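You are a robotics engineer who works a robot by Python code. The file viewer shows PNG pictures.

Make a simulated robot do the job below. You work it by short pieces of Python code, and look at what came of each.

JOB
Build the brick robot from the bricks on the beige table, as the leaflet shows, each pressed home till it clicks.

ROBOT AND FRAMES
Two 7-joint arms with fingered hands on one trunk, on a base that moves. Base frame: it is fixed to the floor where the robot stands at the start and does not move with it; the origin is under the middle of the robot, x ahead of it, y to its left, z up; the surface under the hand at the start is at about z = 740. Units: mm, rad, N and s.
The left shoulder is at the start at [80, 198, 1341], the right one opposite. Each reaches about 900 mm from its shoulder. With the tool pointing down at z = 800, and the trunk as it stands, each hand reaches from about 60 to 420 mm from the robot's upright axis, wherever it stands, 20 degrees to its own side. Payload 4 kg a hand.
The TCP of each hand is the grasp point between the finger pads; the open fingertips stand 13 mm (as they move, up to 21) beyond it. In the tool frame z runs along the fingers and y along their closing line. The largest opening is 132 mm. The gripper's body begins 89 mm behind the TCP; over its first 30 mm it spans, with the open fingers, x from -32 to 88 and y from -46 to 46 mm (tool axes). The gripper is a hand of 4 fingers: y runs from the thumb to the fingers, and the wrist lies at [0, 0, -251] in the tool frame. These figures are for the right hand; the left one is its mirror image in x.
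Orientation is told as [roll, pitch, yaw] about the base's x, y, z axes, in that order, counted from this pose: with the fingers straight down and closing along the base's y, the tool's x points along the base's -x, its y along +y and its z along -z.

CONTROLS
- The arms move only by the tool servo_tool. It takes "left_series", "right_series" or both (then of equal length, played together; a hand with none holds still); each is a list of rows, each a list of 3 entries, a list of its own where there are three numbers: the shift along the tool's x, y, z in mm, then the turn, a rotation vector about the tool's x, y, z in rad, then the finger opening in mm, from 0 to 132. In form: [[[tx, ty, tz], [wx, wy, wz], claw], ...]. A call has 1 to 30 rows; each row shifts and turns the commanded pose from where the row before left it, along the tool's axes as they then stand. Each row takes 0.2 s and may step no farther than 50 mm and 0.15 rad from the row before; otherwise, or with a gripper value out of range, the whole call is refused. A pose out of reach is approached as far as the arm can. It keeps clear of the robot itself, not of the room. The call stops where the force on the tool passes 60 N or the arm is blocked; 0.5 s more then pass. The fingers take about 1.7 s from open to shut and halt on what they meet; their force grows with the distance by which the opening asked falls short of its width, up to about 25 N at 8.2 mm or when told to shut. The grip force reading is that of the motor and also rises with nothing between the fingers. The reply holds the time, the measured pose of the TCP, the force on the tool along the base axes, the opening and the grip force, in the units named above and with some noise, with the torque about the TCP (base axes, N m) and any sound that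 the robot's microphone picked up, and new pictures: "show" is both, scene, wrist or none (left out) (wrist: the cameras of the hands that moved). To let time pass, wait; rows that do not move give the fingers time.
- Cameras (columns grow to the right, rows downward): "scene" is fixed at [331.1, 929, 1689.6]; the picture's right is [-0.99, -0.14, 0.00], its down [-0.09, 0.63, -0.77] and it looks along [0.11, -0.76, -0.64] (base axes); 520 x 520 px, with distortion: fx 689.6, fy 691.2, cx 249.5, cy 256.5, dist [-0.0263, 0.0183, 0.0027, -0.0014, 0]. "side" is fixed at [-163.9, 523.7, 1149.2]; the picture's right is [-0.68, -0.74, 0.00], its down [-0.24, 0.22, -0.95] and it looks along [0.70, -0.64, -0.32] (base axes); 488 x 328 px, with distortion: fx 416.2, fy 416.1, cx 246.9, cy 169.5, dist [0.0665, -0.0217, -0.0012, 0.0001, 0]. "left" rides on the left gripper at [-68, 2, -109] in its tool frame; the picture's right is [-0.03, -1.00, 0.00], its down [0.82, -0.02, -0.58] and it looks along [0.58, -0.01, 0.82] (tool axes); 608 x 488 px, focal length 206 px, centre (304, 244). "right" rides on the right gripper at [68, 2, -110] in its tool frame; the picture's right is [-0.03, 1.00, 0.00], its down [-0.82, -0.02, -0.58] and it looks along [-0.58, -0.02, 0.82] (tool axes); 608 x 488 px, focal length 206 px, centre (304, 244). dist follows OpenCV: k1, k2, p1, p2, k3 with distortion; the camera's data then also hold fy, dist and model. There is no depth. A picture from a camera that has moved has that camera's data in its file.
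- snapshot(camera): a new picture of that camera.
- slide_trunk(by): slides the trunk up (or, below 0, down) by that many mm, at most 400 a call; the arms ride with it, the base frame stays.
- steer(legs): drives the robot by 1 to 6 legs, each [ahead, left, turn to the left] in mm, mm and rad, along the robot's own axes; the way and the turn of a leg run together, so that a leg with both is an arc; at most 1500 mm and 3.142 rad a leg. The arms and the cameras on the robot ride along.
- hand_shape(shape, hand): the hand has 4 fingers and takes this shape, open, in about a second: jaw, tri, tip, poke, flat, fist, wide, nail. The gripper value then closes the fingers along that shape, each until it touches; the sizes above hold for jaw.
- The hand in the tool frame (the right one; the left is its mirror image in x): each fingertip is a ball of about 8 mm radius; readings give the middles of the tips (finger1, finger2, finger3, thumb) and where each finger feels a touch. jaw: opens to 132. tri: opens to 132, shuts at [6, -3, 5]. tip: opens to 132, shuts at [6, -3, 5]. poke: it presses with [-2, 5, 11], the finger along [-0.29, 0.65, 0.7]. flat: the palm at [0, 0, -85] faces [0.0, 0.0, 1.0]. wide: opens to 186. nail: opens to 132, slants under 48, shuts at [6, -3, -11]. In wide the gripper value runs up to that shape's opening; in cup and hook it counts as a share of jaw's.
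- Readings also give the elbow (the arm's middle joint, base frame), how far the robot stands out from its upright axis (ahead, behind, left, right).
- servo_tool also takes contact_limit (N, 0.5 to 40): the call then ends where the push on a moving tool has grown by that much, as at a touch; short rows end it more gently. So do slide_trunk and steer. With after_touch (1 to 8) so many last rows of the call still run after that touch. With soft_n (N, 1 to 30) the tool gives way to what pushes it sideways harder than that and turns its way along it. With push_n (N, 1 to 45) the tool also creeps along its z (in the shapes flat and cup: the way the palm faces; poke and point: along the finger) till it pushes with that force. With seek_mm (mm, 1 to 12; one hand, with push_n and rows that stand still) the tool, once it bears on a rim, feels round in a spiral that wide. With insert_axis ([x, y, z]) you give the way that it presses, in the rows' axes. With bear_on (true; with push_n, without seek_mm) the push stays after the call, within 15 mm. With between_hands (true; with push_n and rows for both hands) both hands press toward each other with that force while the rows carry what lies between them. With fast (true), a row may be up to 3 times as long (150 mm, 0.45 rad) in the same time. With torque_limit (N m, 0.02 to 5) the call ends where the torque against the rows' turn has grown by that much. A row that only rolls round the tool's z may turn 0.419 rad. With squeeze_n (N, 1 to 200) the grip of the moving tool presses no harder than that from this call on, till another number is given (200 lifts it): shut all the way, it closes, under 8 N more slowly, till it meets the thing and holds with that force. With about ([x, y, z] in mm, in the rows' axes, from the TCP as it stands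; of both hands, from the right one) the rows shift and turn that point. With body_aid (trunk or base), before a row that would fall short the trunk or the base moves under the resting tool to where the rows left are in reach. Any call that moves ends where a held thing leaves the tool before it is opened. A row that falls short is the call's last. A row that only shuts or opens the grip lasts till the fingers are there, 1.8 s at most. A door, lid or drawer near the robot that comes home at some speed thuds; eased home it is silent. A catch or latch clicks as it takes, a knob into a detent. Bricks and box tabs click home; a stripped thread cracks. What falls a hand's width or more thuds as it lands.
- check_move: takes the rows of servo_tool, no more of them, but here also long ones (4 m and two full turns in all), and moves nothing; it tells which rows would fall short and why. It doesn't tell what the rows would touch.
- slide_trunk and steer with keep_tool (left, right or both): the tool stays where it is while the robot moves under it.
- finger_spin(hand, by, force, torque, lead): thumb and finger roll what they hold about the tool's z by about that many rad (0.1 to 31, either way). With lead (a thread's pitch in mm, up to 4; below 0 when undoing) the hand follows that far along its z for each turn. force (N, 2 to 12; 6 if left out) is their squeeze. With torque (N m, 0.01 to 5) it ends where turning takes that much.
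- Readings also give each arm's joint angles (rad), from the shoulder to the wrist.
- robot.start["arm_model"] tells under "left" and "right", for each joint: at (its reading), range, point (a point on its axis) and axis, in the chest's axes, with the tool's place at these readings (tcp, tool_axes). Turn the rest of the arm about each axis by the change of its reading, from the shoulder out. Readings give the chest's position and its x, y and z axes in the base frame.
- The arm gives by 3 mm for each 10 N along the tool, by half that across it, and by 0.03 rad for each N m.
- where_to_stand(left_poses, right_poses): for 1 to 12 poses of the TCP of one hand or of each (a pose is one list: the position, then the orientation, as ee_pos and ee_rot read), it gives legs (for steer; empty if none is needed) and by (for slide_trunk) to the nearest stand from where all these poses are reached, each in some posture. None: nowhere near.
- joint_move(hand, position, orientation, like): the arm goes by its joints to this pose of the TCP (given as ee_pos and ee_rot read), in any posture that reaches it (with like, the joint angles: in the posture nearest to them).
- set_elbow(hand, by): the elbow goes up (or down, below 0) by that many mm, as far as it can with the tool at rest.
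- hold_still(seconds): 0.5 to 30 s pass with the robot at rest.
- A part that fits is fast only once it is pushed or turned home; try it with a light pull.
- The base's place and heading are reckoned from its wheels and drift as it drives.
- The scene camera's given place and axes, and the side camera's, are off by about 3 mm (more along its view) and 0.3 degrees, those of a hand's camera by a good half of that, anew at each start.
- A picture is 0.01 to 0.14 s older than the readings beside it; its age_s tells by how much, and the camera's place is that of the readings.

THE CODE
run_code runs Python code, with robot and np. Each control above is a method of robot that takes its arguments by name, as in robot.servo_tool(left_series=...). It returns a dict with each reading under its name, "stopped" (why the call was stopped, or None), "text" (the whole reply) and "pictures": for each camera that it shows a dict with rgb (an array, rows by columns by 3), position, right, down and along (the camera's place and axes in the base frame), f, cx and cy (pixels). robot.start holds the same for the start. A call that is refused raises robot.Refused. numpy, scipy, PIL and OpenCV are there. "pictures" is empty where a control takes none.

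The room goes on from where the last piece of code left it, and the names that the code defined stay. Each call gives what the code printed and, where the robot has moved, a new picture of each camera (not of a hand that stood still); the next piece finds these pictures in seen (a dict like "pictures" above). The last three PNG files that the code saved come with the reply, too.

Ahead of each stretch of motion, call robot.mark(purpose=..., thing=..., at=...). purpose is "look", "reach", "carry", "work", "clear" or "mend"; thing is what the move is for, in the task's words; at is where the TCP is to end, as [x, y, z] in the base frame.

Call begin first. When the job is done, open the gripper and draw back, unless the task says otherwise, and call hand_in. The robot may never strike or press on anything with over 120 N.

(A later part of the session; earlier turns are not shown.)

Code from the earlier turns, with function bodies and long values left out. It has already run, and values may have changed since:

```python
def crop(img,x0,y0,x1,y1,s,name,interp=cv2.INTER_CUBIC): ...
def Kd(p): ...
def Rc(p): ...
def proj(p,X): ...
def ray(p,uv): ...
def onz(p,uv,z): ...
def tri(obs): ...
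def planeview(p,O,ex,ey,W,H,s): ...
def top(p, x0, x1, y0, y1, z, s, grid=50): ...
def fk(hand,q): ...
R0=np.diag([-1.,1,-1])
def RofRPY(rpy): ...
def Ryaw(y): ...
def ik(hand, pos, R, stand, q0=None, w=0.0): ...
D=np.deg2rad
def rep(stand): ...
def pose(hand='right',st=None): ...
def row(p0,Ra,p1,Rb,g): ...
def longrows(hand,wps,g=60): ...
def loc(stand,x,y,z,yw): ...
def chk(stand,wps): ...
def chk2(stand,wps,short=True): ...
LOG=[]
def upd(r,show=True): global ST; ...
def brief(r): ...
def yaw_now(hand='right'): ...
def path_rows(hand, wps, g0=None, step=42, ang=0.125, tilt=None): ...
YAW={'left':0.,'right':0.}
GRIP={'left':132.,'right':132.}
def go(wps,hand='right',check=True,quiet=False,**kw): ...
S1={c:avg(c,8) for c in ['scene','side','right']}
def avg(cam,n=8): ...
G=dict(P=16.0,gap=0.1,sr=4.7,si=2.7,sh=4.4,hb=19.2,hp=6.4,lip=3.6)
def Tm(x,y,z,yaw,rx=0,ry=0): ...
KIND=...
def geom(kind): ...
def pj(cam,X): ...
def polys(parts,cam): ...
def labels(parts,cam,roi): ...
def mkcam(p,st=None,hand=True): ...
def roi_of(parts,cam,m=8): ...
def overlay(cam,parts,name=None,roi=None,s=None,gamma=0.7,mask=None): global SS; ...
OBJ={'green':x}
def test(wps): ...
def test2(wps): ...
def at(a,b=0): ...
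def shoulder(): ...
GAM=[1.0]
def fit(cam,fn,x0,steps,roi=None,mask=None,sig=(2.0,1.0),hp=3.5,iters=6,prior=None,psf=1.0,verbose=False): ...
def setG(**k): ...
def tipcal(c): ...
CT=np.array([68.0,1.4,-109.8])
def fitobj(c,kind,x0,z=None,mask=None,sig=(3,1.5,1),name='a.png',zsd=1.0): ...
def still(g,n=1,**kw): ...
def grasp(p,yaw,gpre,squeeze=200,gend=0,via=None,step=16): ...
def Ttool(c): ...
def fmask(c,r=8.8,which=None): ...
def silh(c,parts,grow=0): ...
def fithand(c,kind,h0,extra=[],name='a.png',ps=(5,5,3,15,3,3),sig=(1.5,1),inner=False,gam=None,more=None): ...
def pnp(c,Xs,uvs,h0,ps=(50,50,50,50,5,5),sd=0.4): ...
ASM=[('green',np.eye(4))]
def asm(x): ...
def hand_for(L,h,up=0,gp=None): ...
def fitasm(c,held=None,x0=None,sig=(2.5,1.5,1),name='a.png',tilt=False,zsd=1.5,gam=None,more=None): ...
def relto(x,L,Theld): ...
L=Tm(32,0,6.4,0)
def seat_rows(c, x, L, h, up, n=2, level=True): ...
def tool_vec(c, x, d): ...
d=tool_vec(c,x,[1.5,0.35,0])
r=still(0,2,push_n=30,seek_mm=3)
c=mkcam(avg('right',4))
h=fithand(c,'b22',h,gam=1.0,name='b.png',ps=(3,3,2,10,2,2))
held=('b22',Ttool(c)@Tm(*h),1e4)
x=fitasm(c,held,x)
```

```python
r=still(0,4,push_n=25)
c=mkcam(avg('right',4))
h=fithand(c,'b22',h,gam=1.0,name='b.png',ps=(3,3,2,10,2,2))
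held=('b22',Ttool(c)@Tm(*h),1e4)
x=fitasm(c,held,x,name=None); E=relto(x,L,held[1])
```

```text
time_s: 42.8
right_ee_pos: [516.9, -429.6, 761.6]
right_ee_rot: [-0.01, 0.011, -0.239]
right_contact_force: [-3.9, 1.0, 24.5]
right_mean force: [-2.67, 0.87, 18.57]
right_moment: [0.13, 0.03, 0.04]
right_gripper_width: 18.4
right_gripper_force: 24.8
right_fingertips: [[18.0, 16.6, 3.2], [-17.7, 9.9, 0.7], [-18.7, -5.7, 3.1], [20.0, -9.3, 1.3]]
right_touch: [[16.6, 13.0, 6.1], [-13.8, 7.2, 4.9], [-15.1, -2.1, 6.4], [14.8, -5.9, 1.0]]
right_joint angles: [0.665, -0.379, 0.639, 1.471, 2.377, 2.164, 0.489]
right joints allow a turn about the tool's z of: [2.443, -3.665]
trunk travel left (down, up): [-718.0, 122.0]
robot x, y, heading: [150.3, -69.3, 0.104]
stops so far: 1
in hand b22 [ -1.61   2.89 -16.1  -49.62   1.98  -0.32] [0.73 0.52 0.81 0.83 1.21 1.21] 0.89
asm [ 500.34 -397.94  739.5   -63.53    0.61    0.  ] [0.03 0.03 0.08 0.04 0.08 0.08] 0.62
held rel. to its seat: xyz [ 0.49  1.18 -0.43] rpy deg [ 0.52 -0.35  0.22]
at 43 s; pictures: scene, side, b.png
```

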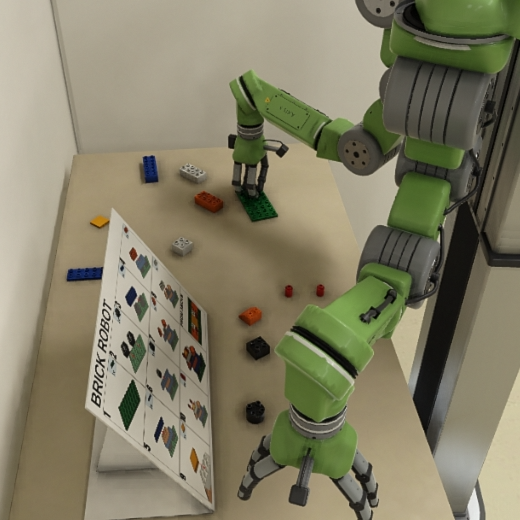

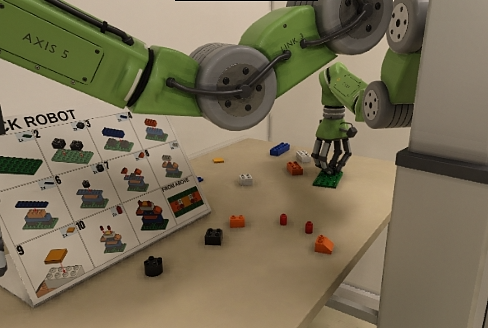

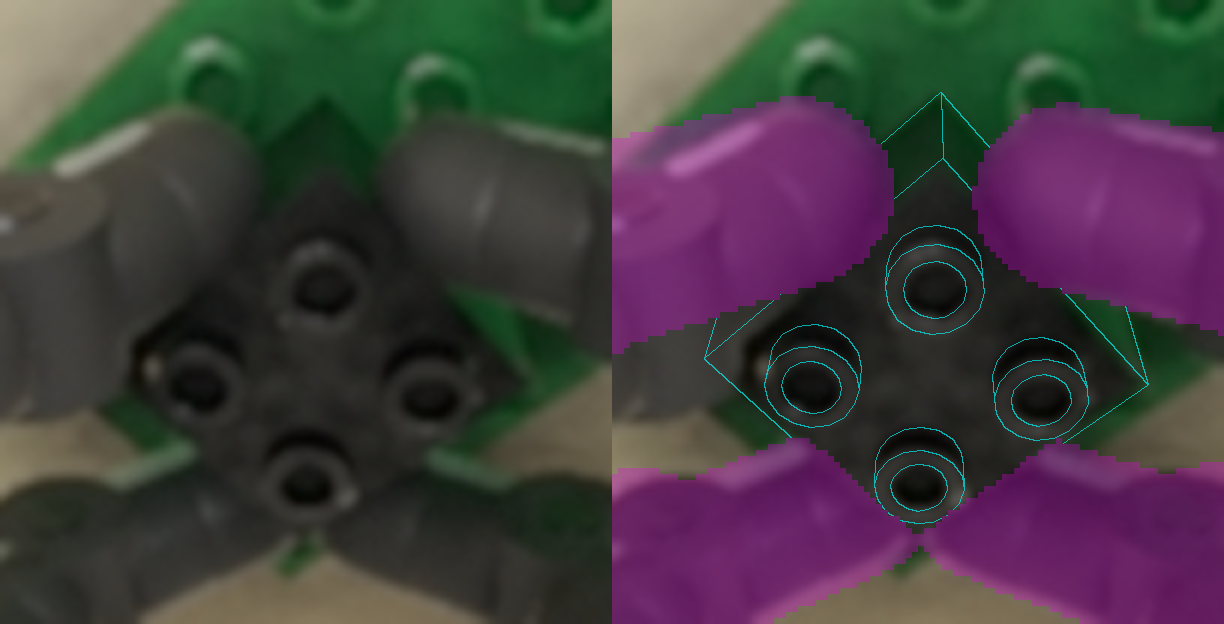

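```python
print([ (l['time_s'],[s for s in l['text'].split('\n') if 'click' in s or 'sound' in s or 'hear' in s]) for l in LOG][-8:])
r=still(0,4,push_n=40)
c=mkcam(avg('right',4))
h=fithand(c,'b22',h,gam=1.0,name='b.png',ps=(3,3,2,10,2,2))
held=('b22',Ttool(c)@Tm(*h),1e4)
x=fitasm(c,held,x,name=None); E=relto(x,L,held[1])
```

```text
[(20.0, []), (21.9, []), (22.9, []), (23.9, []), (24.5, []), (25.2, []), (41.8, []), (42.8, [])]
time_s: 43.8
right_ee_pos: [517.1, -429.6, 761.5]
right_ee_rot: [-0.006, 0.008, -0.237]
right_contact_force: [-6.3, 4.6, 40.5]
right_mean force: [-5.13, 3.35, 36.06]
right_moment: [0.35, 0.08, 0.06]
right_gripper_width: 18.9
right_gripper_force: 25.1
right_fingertips: [[17.5, 15.5, 2.0], [-17.7, 9.9, 0.7], [-18.7, -5.7, 3.1], [20.0, -9.3, 1.3]]
right_touch: [[16.9, 13.2, 7.3], [-14.6, 7.7, 6.5], [-15.1, -2.9, 6.7], [16.6, -6.2, 1.1]]
right_joint angles: [0.67, -0.372, 0.632, 1.466, 2.386, 2.157, 0.489]
right joints allow a turn about the tool's z of: [2.443, -3.665]
trunk travel left (down, up): [-718.0, 122.0]
robot x, y, heading: [150.3, -69.3, 0.104]
heard: click
stops so far: 1
in hand b22 [ -1.4    2.95 -15.99 -49.59   2.3   -0.02] [0.71 0.54 0.86 0.89 1.25 1.26] 0.91
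asm [ 500.47 -397.96  740.18  -63.42    0.55    0.01] [0.03 0.03 0.08 0.04 0.08 0.07] 0.61
held rel. to its seat: xyz [ 0.57  1.44 -1.09] rpy deg [1.18 0.01 0.25]
at 44 s; pictures: scene, side, b.png
```

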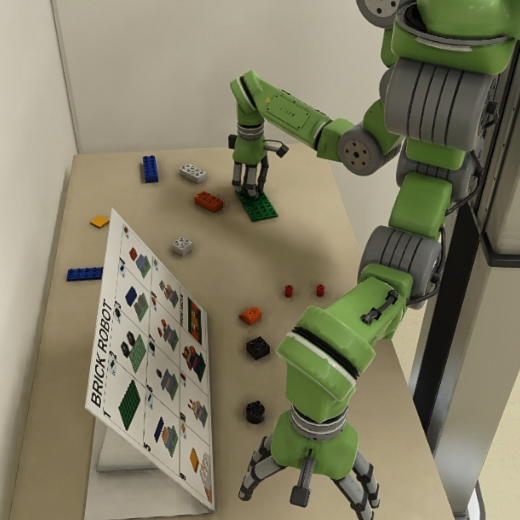

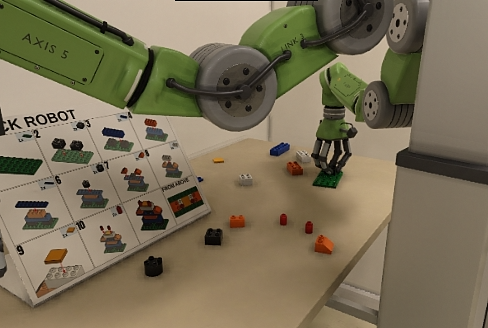

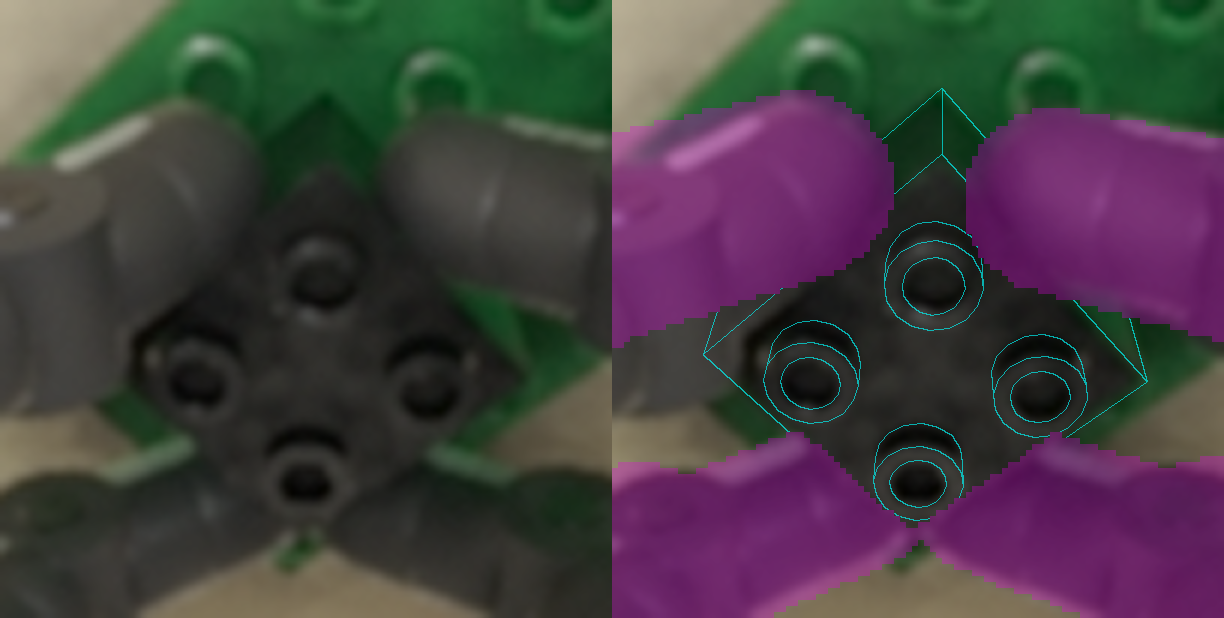

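```python
ZT=739.7; GP=x[:4].copy(); ASM.append(('b22',L)); cSeat1=c
def release(g,unload,rise=1.5):
    rows=[[[0,0,-unload*0.55],[0,0,0],GRIP['right']],[[0,0,-unload*0.45],[0,0,0],GRIP['right']],[[0,0,0],[0,0,0],GRIP['right']],[[0,0,0],[0,0,0],g]]
    GRIP['right']=g
    return upd(robot.servo_tool(right_series=rows))
robot.mark(purpose='clear',thing='first black 2x2 brick',at=[517,-430,790])
r=release(40,14)
c=mkcam(avg('right',4)); x=fitasm(c,None,GP)
```

```text
time_s: 46.3
right_ee_pos: [516.5, -431.6, 763.7]
right_ee_rot: [-0.003, 0.017, -0.236]
right_contact_force: [-2.0, -3.9, 12.9]
right_mean force: [-0.42, -1.79, 10.31]
right_moment: [0.4, -0.05, 0.07]
right_gripper_width: 41.9
right_gripper_force: 0.1
right_fingertips: [[18.6, 32.4, 5.2], [-18.7, 29.4, 6.7], [-17.9, -28.0, 5.2], [17.2, -28.3, 5.3]]
right_touch: [[13.5, 32.4, 13.6], [-14.3, 31.5, 13.2], -, -]
right_joint angles: [0.67, -0.377, 0.648, 1.468, 2.367, 2.187, 0.468]
right joints allow a turn about the tool's z of: [2.618, -3.665]
trunk travel left (down, up): [-718.0, 122.0]
robot x, y, heading: [150.3, -69.4, 0.104]
stops so far: 1
asm [ 500.16 -396.15  740.56  -63.64    0.07   -0.07] [0.12 0.11 0.26 0.13 0.18 0.17] 0.95
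at 46 s; pictures: scene, right, side, a.png
```

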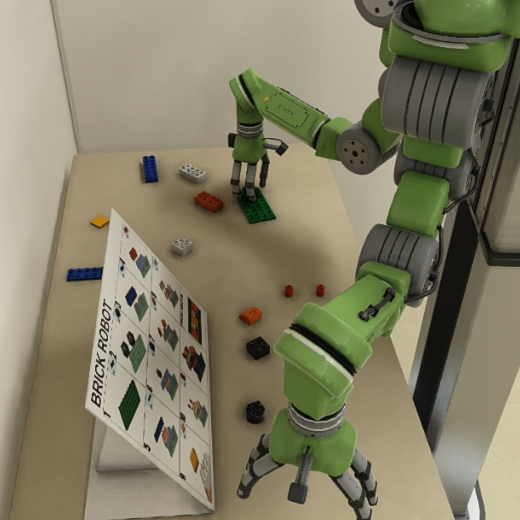

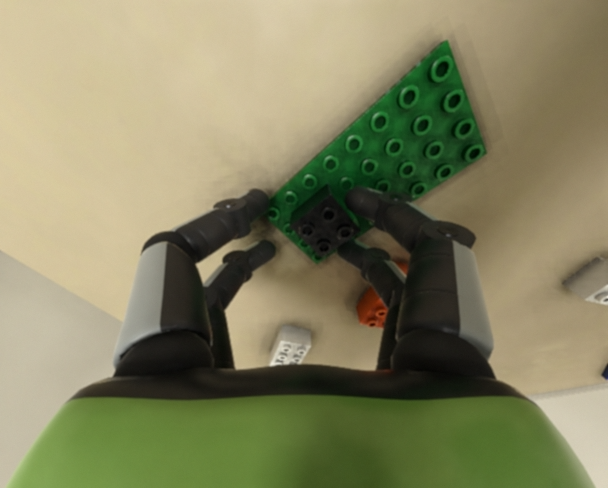

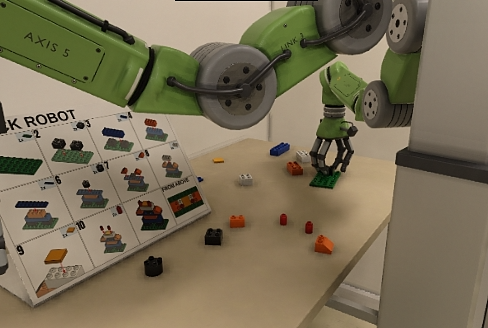

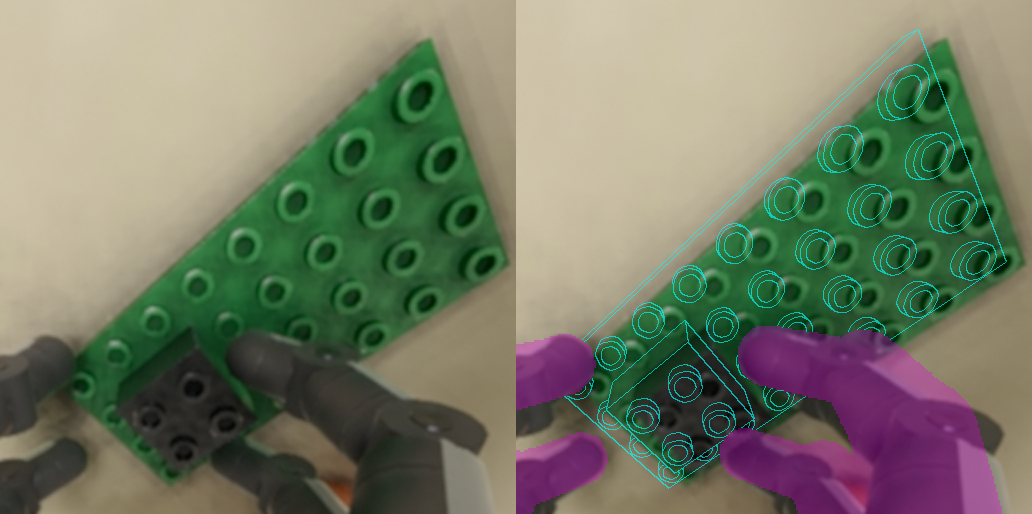

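```python
robot.mark(purpose='reach',thing='second black 2x2 brick',at=[434,67,758])
YAW['right']=yaw_now()
r=go([(516.5,-430,788,-13,40),(522,-380,803,-6,40),(520,-250,805,18,40),(480,-60,803,58,40),(438,55,793,84,40),(434,67,786,87,40)],step=40)
c=mkcam(avg('right',4))
b=fitobj(c,'b22',[434,67,42],mask=fmask(c),zsd=0.6)
```

```text
time_s: 50.9
right_ee_pos: [433.1, 68.1, 779.7]
right_ee_rot: [0.009, 0.004, 1.516]
right_contact_force: [0.8, -1.0, 0.7]
right_moment: [-0.01, 0.01, 0.03]
right_gripper_width: 39.9
right_gripper_force: 0.0
right_fingertips: [[18.2, 28.1, 5.1], [-18.4, 28.2, 6.2], [-17.9, -28.0, 5.2], [17.2, -28.3, 5.3]]
right_joint angles: [-0.953, -0.204, 0.63, 1.346, 2.358, 2.222, 0.319]
right joints allow a turn about the tool's z of: [2.793, -3.491]
trunk travel left (down, up): [-718.0, 122.0]
robot x, y, heading: [150.3, -69.3, 0.104]
stops so far: 1
b22 [433.69  66.62 739.47  42.98] [0.09 0.17 0.35 0.4 ] 0.63 in tool [ 1.29 -1.03 40.23] dyaw -43.88
at 51 s; pictures: scene, right, side, a.png
```

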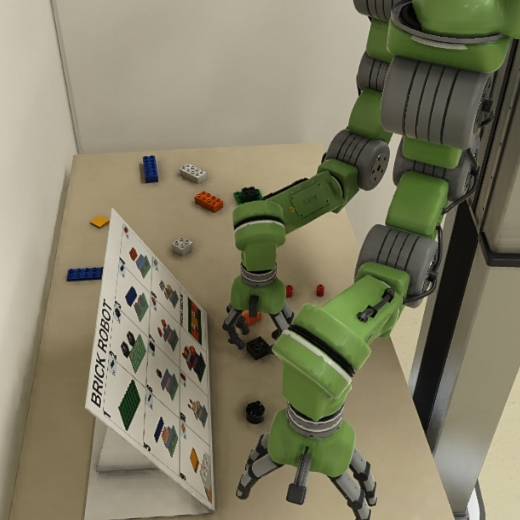

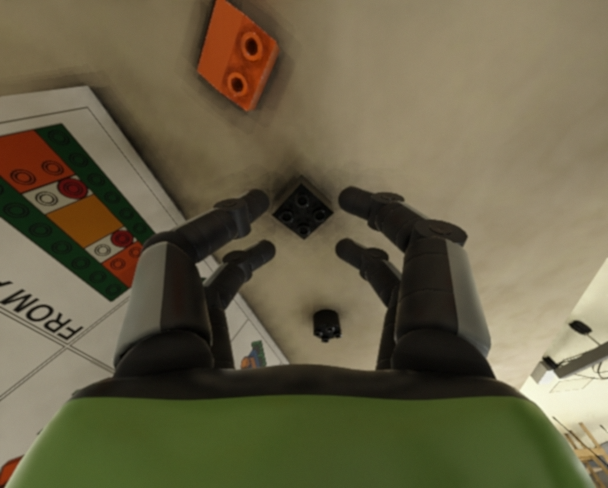

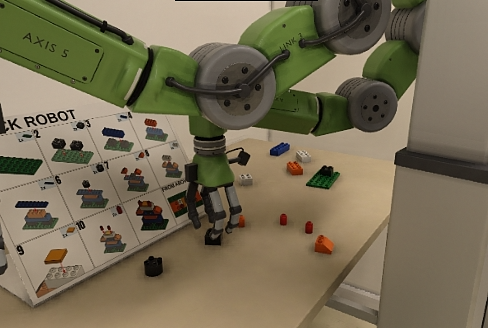

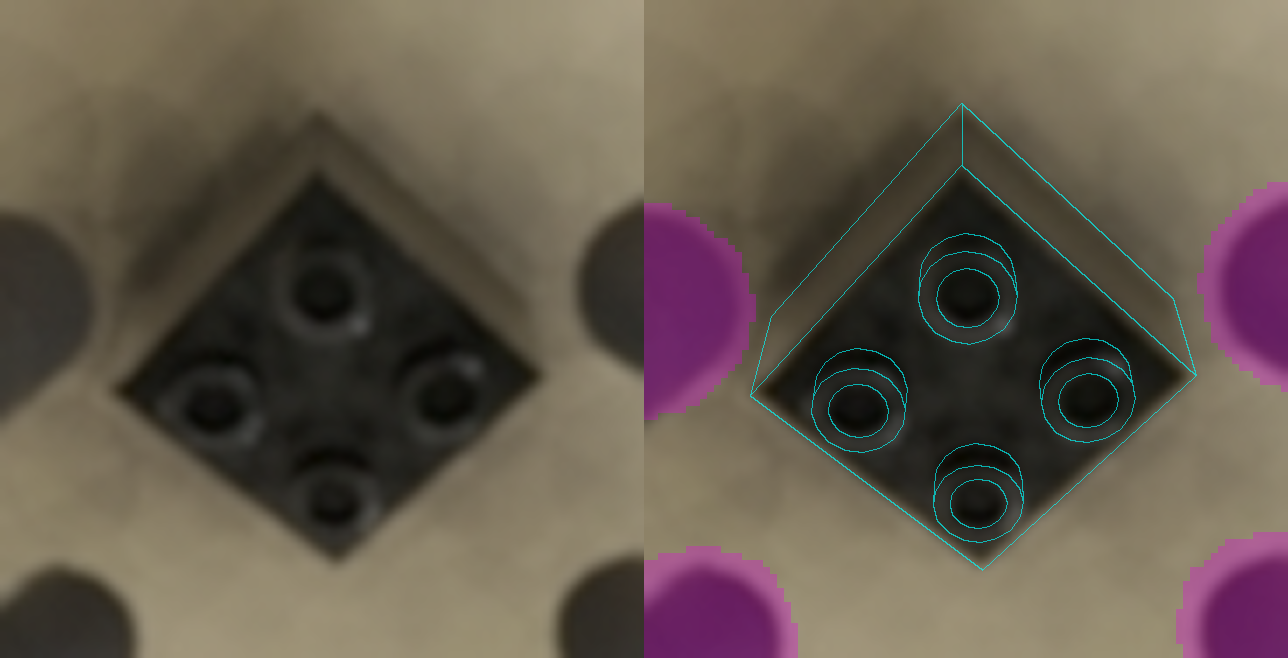

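```python
OBJ['slope1']=fitobj(c,'slope',[460,-20,-35],mask=fmask(c),name='b.png',sig=(6,3,1.5,1))
OBJ['round']=fitobj(c,'round',[422,213,20],mask=fmask(c),name=None,sig=(4,2,1))
def grasp(p,yaw,gpre,squeeze=200,gend=0,step=14,fmin=None,shut=True):
    rows=path_rows('right',[(*p,yaw,gpre)],step=step)
    rows+=[[[0,0,0],[0,0,0],gpre]]
    if shut: rows+=[[[0,0,0],[0,0,0],gend]]*3
    YAW['right']=yaw;GRIP['right']=gend if shut else gpre
    r=upd(robot.servo_tool(right_series=rows,squeeze_n=squeeze),False)
    fmin=fmin or min(20,0.8*squeeze)
    for i in range(4):
        if not shut or r['right_gripper_force']>fmin: break
        r=upd(robot.hold_still(seconds=0.5),False)
    brief(r); return r
r=grasp([b[0],b[1],b[2]+18.5],b[3]+45,32)
c=mkcam(avg('right',4)); crop(c['rgb'],230,150,380,300,6,'a.png')
```

```text
slope [461.12 -19.15 742.19 -37.55] [0.05 0.05 0.2  0.15] 0.49 in tool [ 85.43 -33.1   37.55] dyaw -124.41
round [418.76 212.48 739.72  31.59] [0.19 0.81 0.57 1.47] 0.43 in tool [-143.53   21.87   39.61] dyaw -55.26
time_s: 53.5
right_ee_pos: [433.4, 67.0, 758.5]
right_ee_rot: [0.002, -0.003, 1.537]
right_contact_force: [0.4, 0.9, -0.3]
right_mean force: [-0.03, 0.18, 0.22]
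right_moment: [0.04, 0.04, 0.0]
right_gripper_width: 9.2
right_gripper_force: 24.6
right_fingertips: [[18.0, 11.0, 4.6], [-18.9, 10.0, 4.7], [-18.0, -9.1, 3.6], [19.2, -8.2, 2.3]]
right_touch: [[15.5, 8.2, 4.4], [-14.7, 7.9, 8.8], [-14.2, -7.2, 6.3], [17.6, -5.1, 2.9]]
right_joint angles: [-0.953, -0.192, 0.574, 1.335, 2.412, 2.124, 0.356]
right joints allow a turn about the tool's z of: [2.618, -3.491]
trunk travel left (down, up): [-718.0, 122.0]
robot x, y, heading: [150.3, -69.3, 0.104]
stops so far: 1
at 54 s; pictures: scene, right, side, b.png, a.png
```

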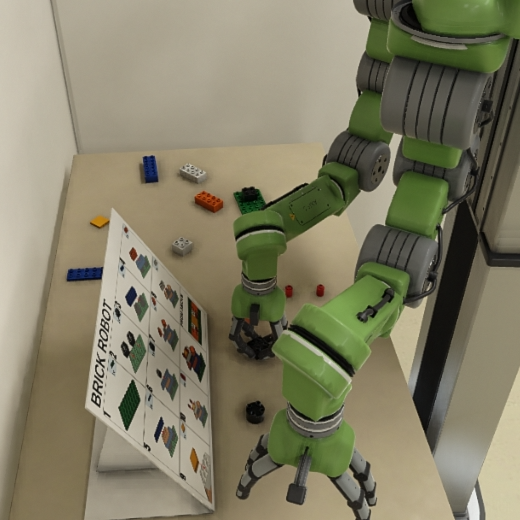

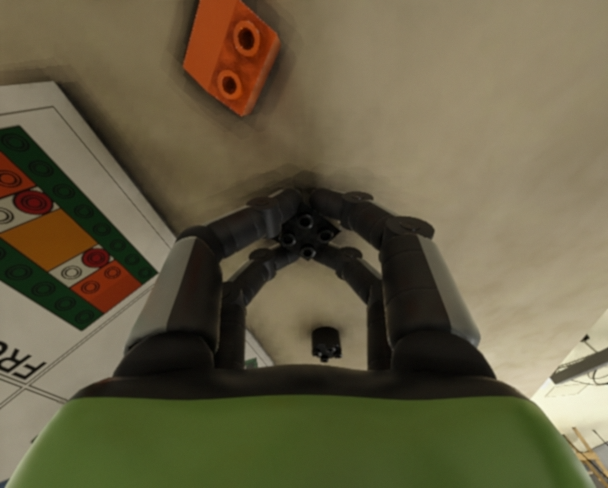

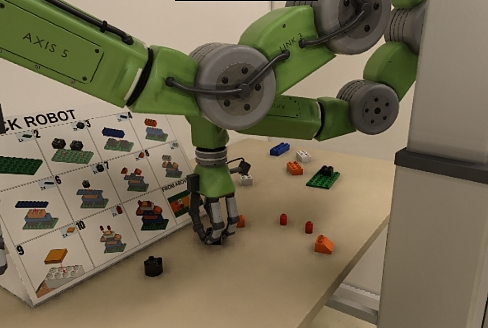

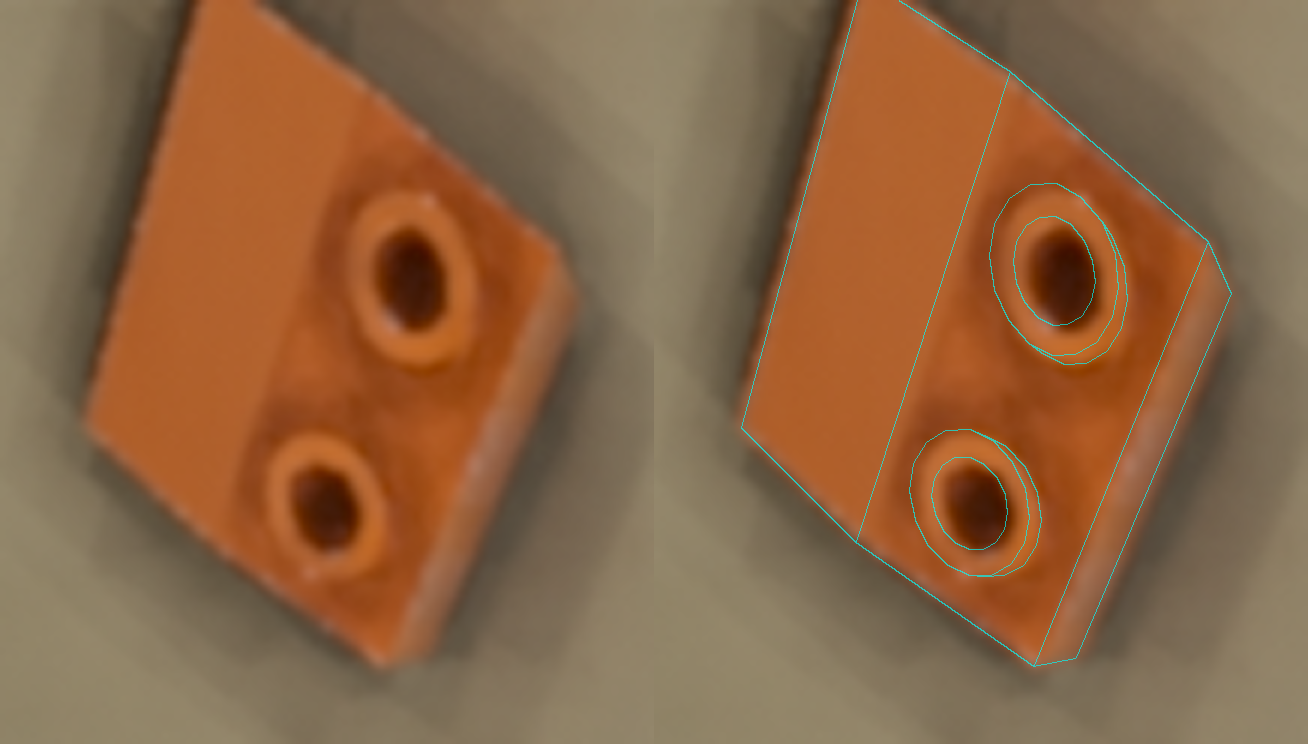

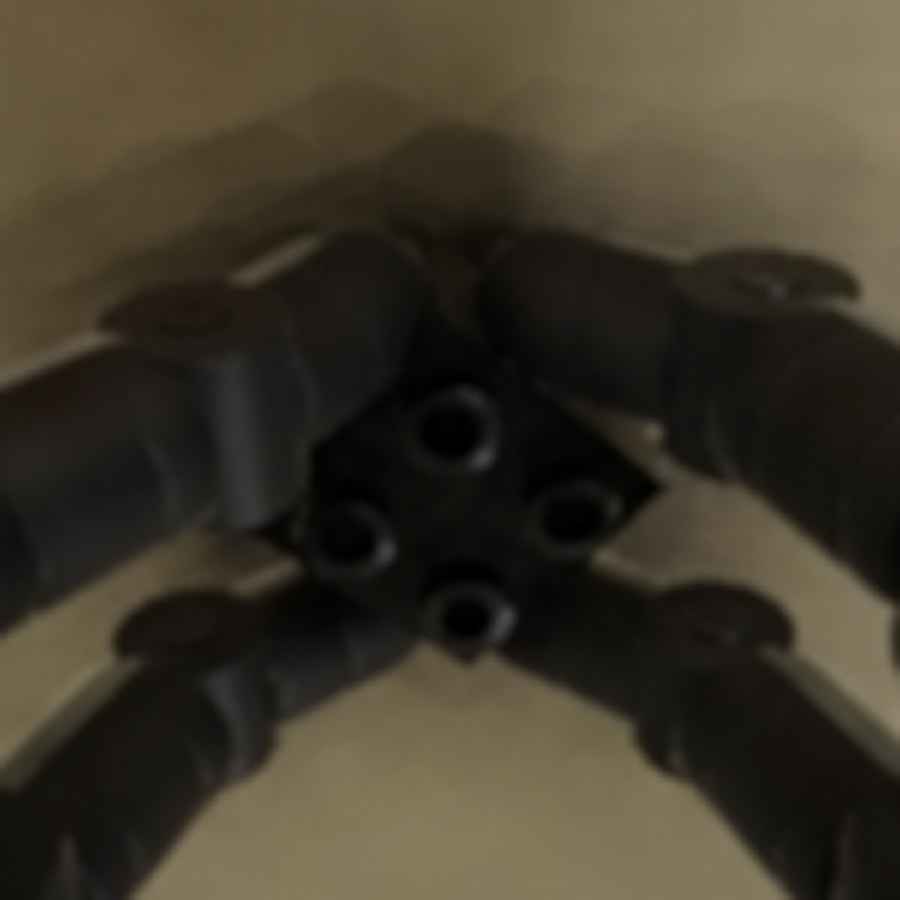

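```python
CH=R0@CT   # camera in hand frame
def fithand(c,kind,h0,extra=[],name='b.png',ps=(3,3,3,8,2,2),sig=(1.5,1),inner=False,gam=None,more=None,rounds=3,quiet=False):
    # parameters: top centre moved across the sight line (2), along it (1), yaw, tilts about the top centre
    H=Ttool(c); ht=G[KIND[kind][3]]; T0=Tm(*h0); top=(T0@[0,0,ht,1])[:3]; v=(top-CH)/(top-CH)[2]
    def toh(q):
        Rm=Tm(0,0,0,*q[3:])[:3,:3]; t=top+[q[0],q[1],0]+q[2]*v; return np.r_[t-Rm@[0,0,ht],q[3:]]
    fn=lambda q:extra+[(kind,H@Tm(*toh(q)),1e4)]; q0=np.r_[0,0,0,h0[3:]]; q=q0.copy()
    old=GAM[0]; GAM[0]=gam or old
    for k in range(rounds):
        ins=silh(c,fn(q)[-1:],-2)
        m=fmask(c,9.5,which=[0,3])&(fmask(c,which=[1,2])|ins)
        if inner: m&=ins
        if more is not None: m&=more
        q,sd,e=fit(c,fn,q,[.3,.3,2.0,1,2.5,2.5],sig=sig if k==0 else (1,),psf=.85,mask=m,prior=(q0,ps),roi=roi_of(fn(q)[-1:],c),iters=5)
    GAM[0]=old; x=toh(q)
    if not quiet: print('in hand',kind,x,sd,round(e,2))
    if name: overlay(c,fn(q),name,mask=m,roi=roi_of(fn(q)[-1:],c,14))
    return x
def touches(n=1):
    out=[]
    for l in LOG[-n:]:
        t=l.get('right_touch')
        if isinstance(t,str): t=eval(t.replace(' -,',' None,').replace('[-,','[None,').replace(' -]',' None]'))
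        out.append([[np.nan]*3 if (a is None or isinstance(a,str)) else a for a in t])
    return np.nanmean(np.array(out,float),0)@R0
def diag_centre(tc,yaw):
    A=[];b=[]
    for t in tc:
        if np.isnan(t[0]): continue
        ns=[np.array([np.cos(D(yaw+90*k)),np.sin(D(yaw+90*k))]) for k in range(4)]; n=max(ns,key=lambda n:n@t[:2]); A.append(n);b.append(n@t[:2]-15.9)
    s=np.linalg.lstsq(np.array(A),np.array(b),rcond=None)[0]; print('centre by touch',s,np.array(A)@s-b); return s
print(LOG[-1]['right_touch'])
for g_,inn in [(0.5,True),(1.0,True),(1.0,False)]:
    hs=fithand(cSeat1,'b22',np.array([-1.4,2.95,-16,-49.6,0,0]),gam=g_,inner=inn,name=None,ps=(3,3,6,8,1,1))
    h=fithand(c,'b22',np.array([-.6,.5,-14,-45,0,0]),gam=g_,inner=inn,ps=(3,3,6,8,2,2),sig=(2.5,1.5,1))
diag_centre(touches(),h[3])
```

```text
[[15.5, 8.2, 4.4], [-14.7, 7.9, 8.8], [-14.2, -7.2, 6.3], [17.6, -5.1, 2.9]]
in hand b22 [ -2.88   2.65 -14.61 -49.92   0.72   0.31] [0.1  0.12 0.87 0.52 0.79 0.77] 0.61
in hand b22 [  1.82   0.58 -17.82 -41.78  -1.08  -1.91] [0.13 0.14 0.88 0.57 1.1  1.09] 0.56
in hand b22 [ -2.88   2.63 -14.5  -49.98   0.71   0.29] [0.11 0.12 0.87 0.52 0.79 0.78] 0.63
in hand b22 [  1.69   0.56 -17.51 -41.92  -1.21  -1.94] [0.14 0.14 0.86 0.57 1.18 1.12] 0.62
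in hand b22 [ -2.87   2.54 -14.6  -50.2    0.49   0.11] [0.17 0.19 1.33 0.86 0.9  0.91] 0.91
in hand b22 [  2.75   0.21 -19.41 -41.42  -1.96  -2.31] [0.14 0.12 0.82 0.61 0.98 0.98] 0.72
centre by touch [-0.55  0.61] [-0.33  0.34 -0.33  0.34]
at 54 s; pictures: b.png
```

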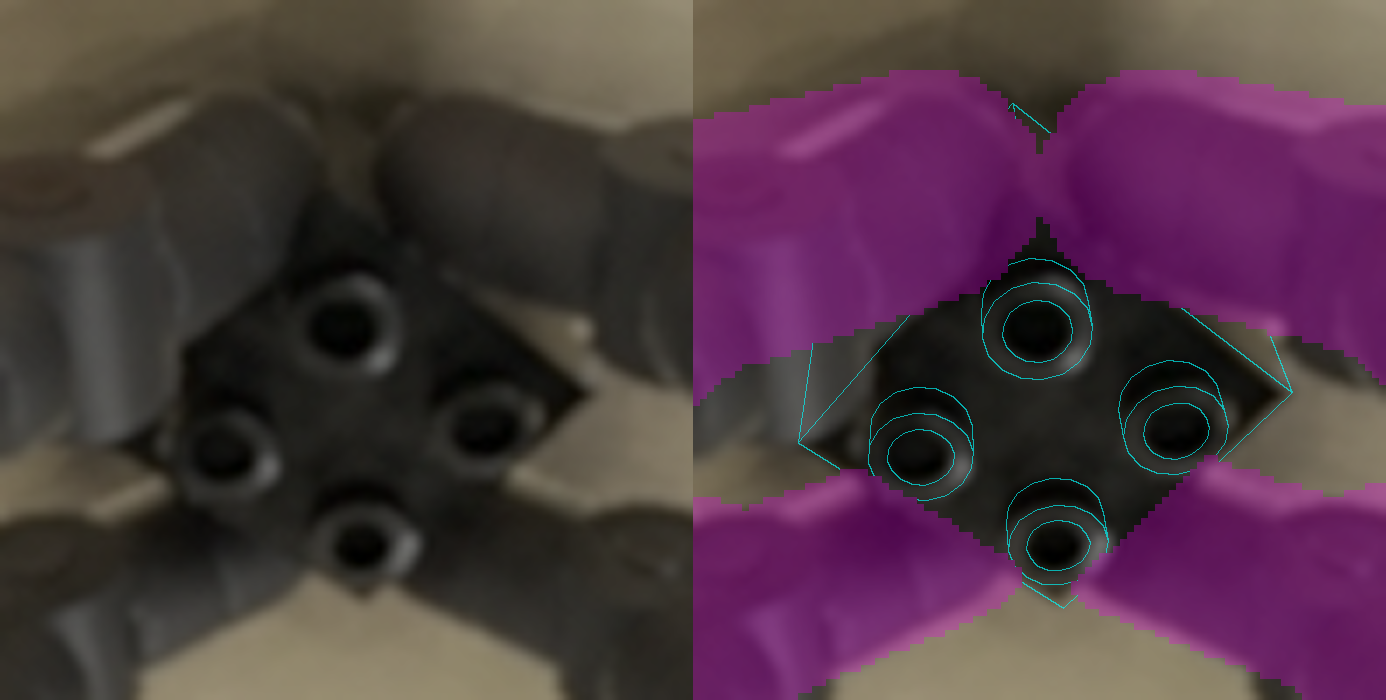

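```python
more=np.ones((488,608),bool); more[205:239,255:283]=0
for g_,inn in [(0.5,True),(1.0,True),(1.0,False)]:
    h=fithand(c,'b22',np.array([1.8,.5,-17.8,-42,-3,-5]),gam=g_,inner=inn,ps=(3,3,6,8,20,20),sig=(1.5,1),more=more,rounds=4)
    T=Tm(*h); print('   axis',T[:3,2],'centre at touch height',(T@[0,0,12,1])[:3])
```

```text
in hand b22 [  1.4   -0.22 -17.32 -42.54  -2.59  -2.96] [0.12 0.12 0.81 0.54 1.08 1.09] 0.5
   axis [-0.01  0.07  1.  ] centre at touch height [ 1.31  0.6  -5.35]
in hand b22 [  1.57  -0.14 -17.33 -42.51  -2.37  -3.06] [0.12 0.13 0.75 0.53 1.19 1.08] 0.58
   axis [-0.01  0.07  1.  ] centre at touch height [ 1.43  0.66 -5.36]
in hand b22 [  1.38  -0.36 -18.07 -42.73  -3.62  -2.4 ] [0.11 0.1  0.81 0.56 0.92 0.91] 0.66
   axis [0.01 0.07 1.  ] centre at touch height [ 1.53  0.54 -6.11]
at 54 s; pictures: b.png
```

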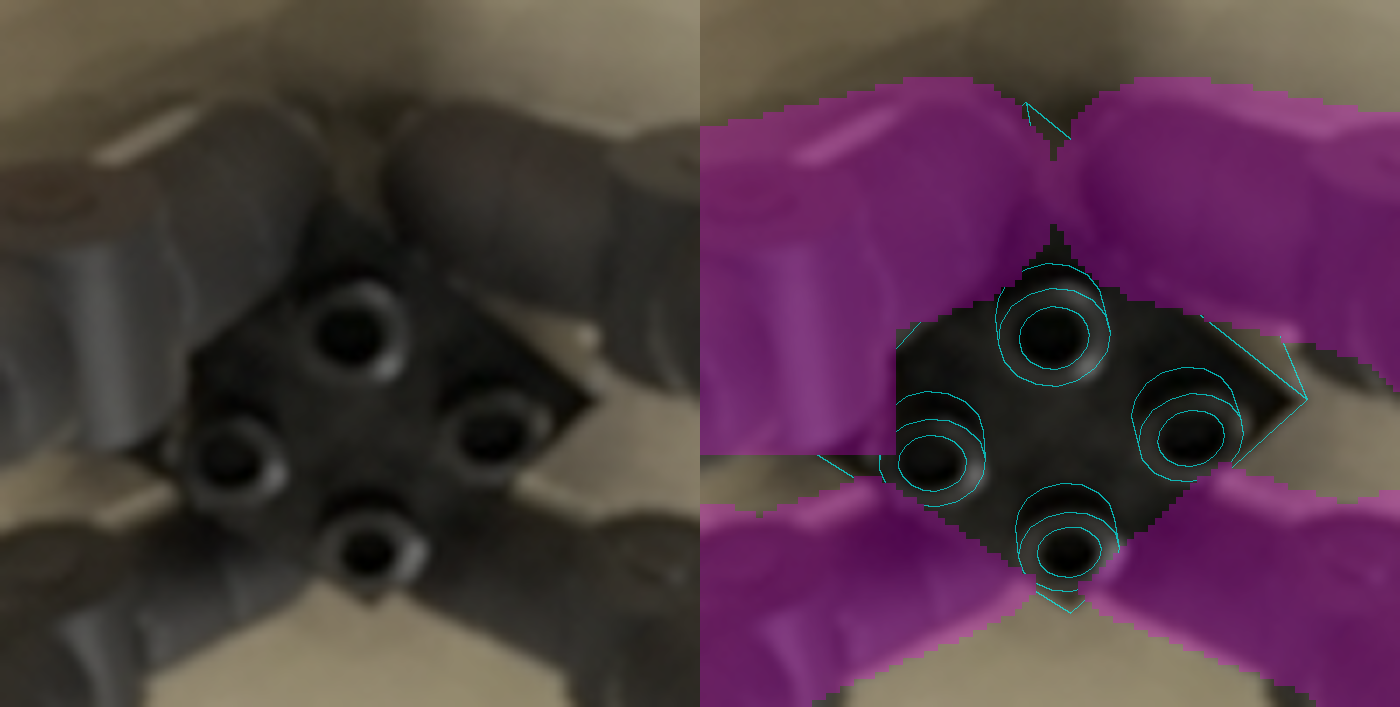

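```python
def fitfixed(cam,x0,parts=None,name=None,mask=None):
    cc=mkcam(cam,hand=False); fn=(lambda x:parts(np.r_[x[0],x[1],x0[2],x[2]])) if parts else (lambda x:asm(np.r_[x[0],x[1],x0[2],x[2]]))
    x,sd,e=fit(cc,fn,[x0[0],x0[1],x0[3]],[.8,1.2,.8],sig=(3,2,1),psf=.7,mask=mask)
    if name: overlay(cc,fn(x),name)
    return np.r_[x[0],x[1],x0[2],x[2]],e
s0,e=fitfixed(S1['scene'],[498,-392,740,-64],lambda x:[('green',Tm(*x))]); print(s0,e)
SOFF=np.array([498.5,-396.2,ZT,-64.3])-s0; print(SOFF)
s1,e=fitfixed(avg('scene',4),s0+[3,5,0,0],name='a.png'); print(s1,e,s1+SOFF)
GP=s1+SOFF
h=np.array([0.6,-0.2,-16.3,-42.5,-2.2,-2.4])
L=Tm(-32,0,6.4,0)
p,yw,tl=hand_for(L,h,10); print(p,yw,tl)
```

```text
[ 505.09 -395.15  740.    -64.12] 0.4023865507357868
[-6.59 -1.05 -0.3  -0.18]
[ 521.16 -398.75  740.    -67.02] 0.9479993241883241 [ 514.57 -399.8   739.7   -67.21]
[ 501.4  -370.74  772.39] -24.700115074041616 [0.06 0.  ]
at 54 s; pictures: a.png
```

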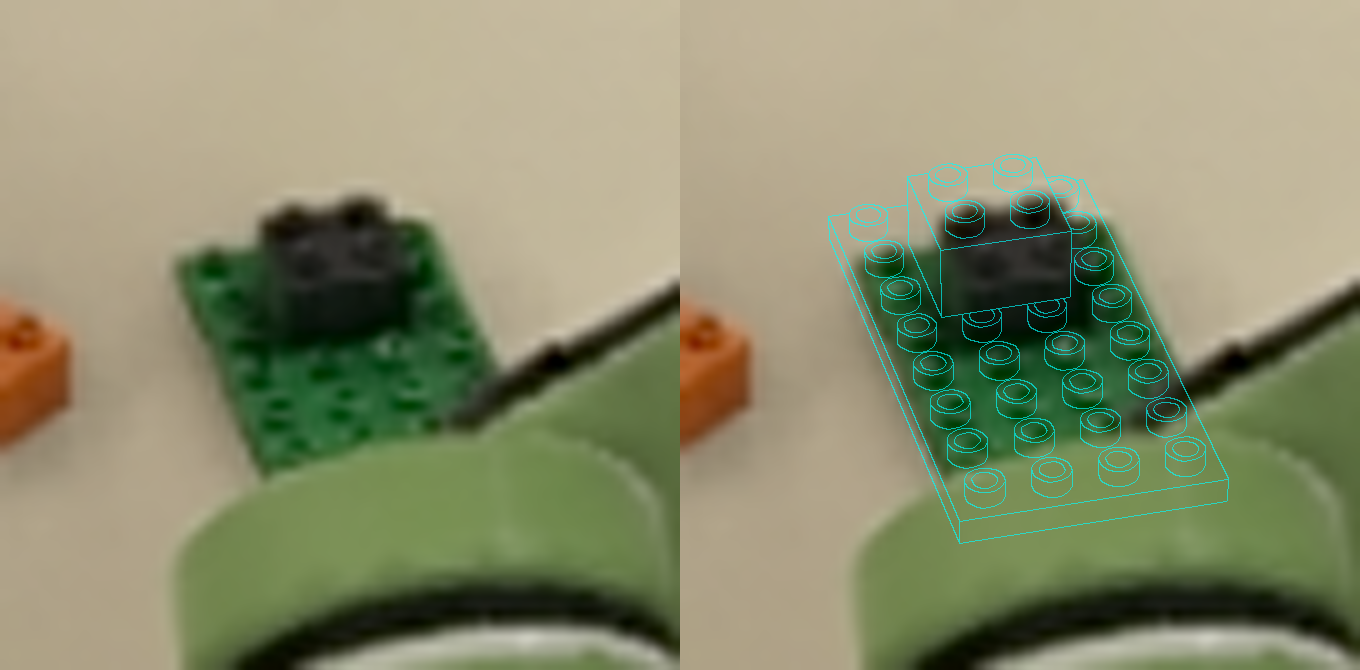

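```python
sc=avg('scene',4); roi=roi_of(asm(s1),mkcam(sc,hand=False),14); print(roi)
m=np.ones((520,520),bool); m[roi[1]+40:]=0; m[roi[1]+30:,roi[0]+47:]=0
s2,e=fitfixed(sc,[515,-384,740,-66],name='a.png',mask=m); print(s2,e,s2+SOFF)
d0,e=fitfixed(S1['side'],[498,-392,740,-64],lambda x:[('green',Tm(*x))]); DOFF=np.array([498.5,-396.2,ZT,-64.3])-d0; print(d0,e)
d1,e=fitfixed(avg('side',4),s2+SOFF-DOFF,name='b.png'); print(d1+DOFF,e)
```

```text
(216, 167, 284, 234)
[ 513.35 -382.13  740.    -68.03] 0.33644100591589654 [ 506.76 -383.18  739.7   -68.21]
[ 497.55 -392.75  740.    -64.07] 0.3828795901345682
[ 506.29 -382.58  739.7   -67.61] 0.4183368827718409
at 54 s; pictures: a.png, b.png
```

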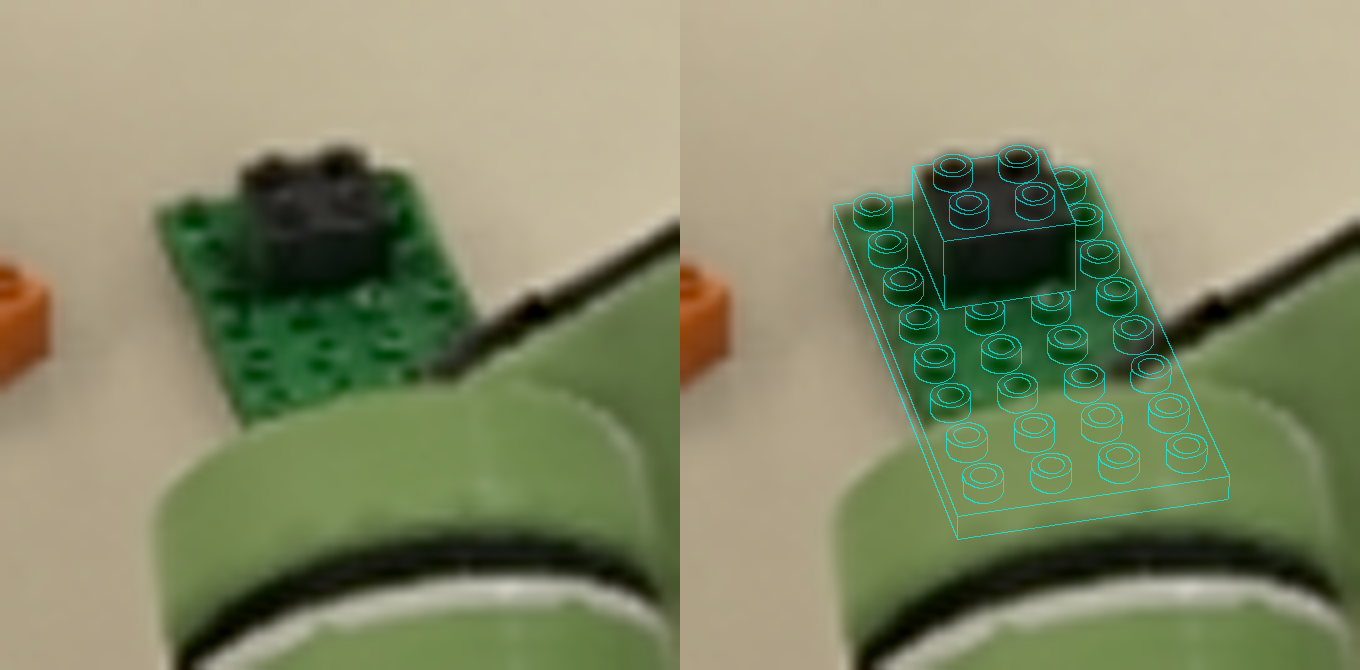

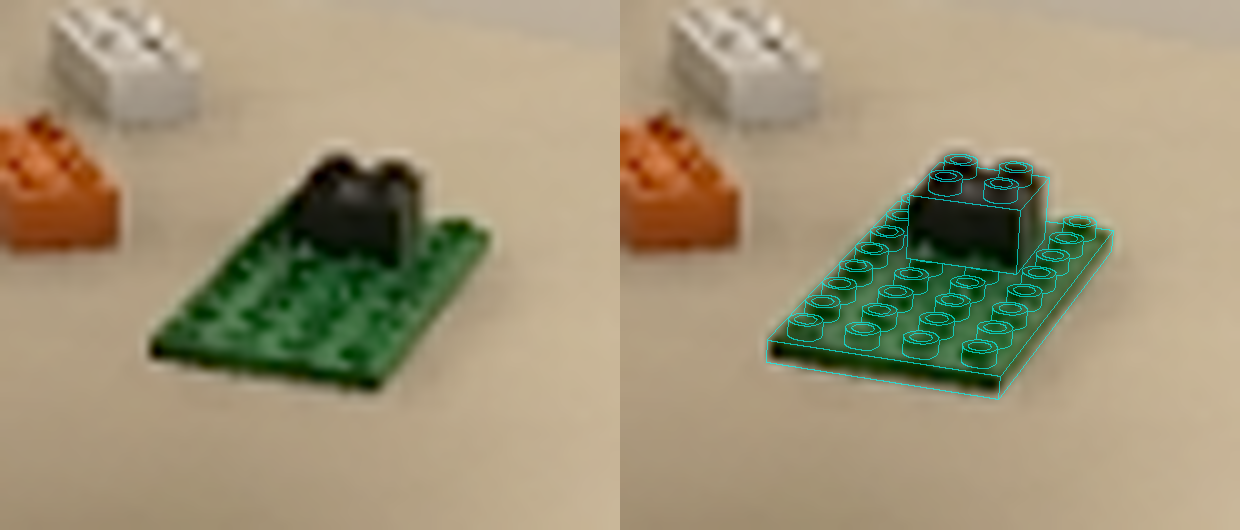

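```python
GP=np.array([506.5,-383,ZT,-67.9])
p,yw,tl=hand_for(L,h,10); print(p,yw,tl)
robot.mark(purpose='carry',thing='second black 2x2 brick, onto the green plate',at=[float(v) for v in hand_for(L,h)[0]])
r=go([(434,64,788,86,0),(470,-50,800,55,0),(512,-220,798,8,0),(p[0]+4,p[1]+25,p[2]+12,yw+3,0),(*p,yw,0)],step=40,tilt=tl)
c=mkcam(avg('right',4))
h1=fithand(c,'b22',h,gam=0.5,inner=True,ps=(3,3,6,8,20,20),more=more,rounds=4)
diag_centre(touches(2),h1[3])
held=('b22',Ttool(c)@Tm(*h1),1e4)
x=fitasm(c,held,sig=(4,2.5,1.5,1)); E=relto(x,L,held[1])
```

```text
[ 493.68 -353.78  772.39] -25.391987228454084 [0.06 0.  ]
time_s: 57.8
right_ee_pos: [493.5, -353.5, 773.2]
right_ee_rot: [0.055, 0.0, -0.442]
right_contact_force: [-0.2, 0.6, 0.7]
right_moment: [-0.04, -0.02, -0.01]
right_gripper_width: 8.7
right_gripper_force: 25.3
right_fingertips: [[18.0, 11.0, 4.6], [-18.9, 10.0, 4.7], [-18.0, -9.1, 3.6], [19.2, -8.2, 2.3]]
right_touch: [[15.1, 8.2, 5.0], [-15.7, 7.7, 9.5], [-14.8, -6.9, 7.5], [17.7, -5.3, 4.4]]
right_joint angles: [0.532, -0.534, 0.564, 1.738, 2.421, 2.203, 0.815]
right joints allow a turn about the tool's z of: [2.269, -2.793]
trunk travel left (down, up): [-718.0, 122.0]
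robot x, y, heading: [150.3, -69.3, 0.104]
stops so far: 1
in hand b22 [  1.52  -0.38 -17.48 -43.15  -2.49  -2.48] [0.11 0.13 0.88 0.57 1.2  1.06] 0.47
centre by touch [-0.42  0.55] [-0.19 -0.08 -0.19 -0.08]
asm [ 505.24 -381.86  739.83  -67.26    0.04   -0.01] [0.2  0.13 0.37 0.12 0.19 0.19] 0.64
held rel. to its seat: xyz [2.05 1.59 9.5 ] rpy deg [-0.23 -0.31 -1.22]
at 58 s; pictures: scene, right, side, b.png, a.png
```

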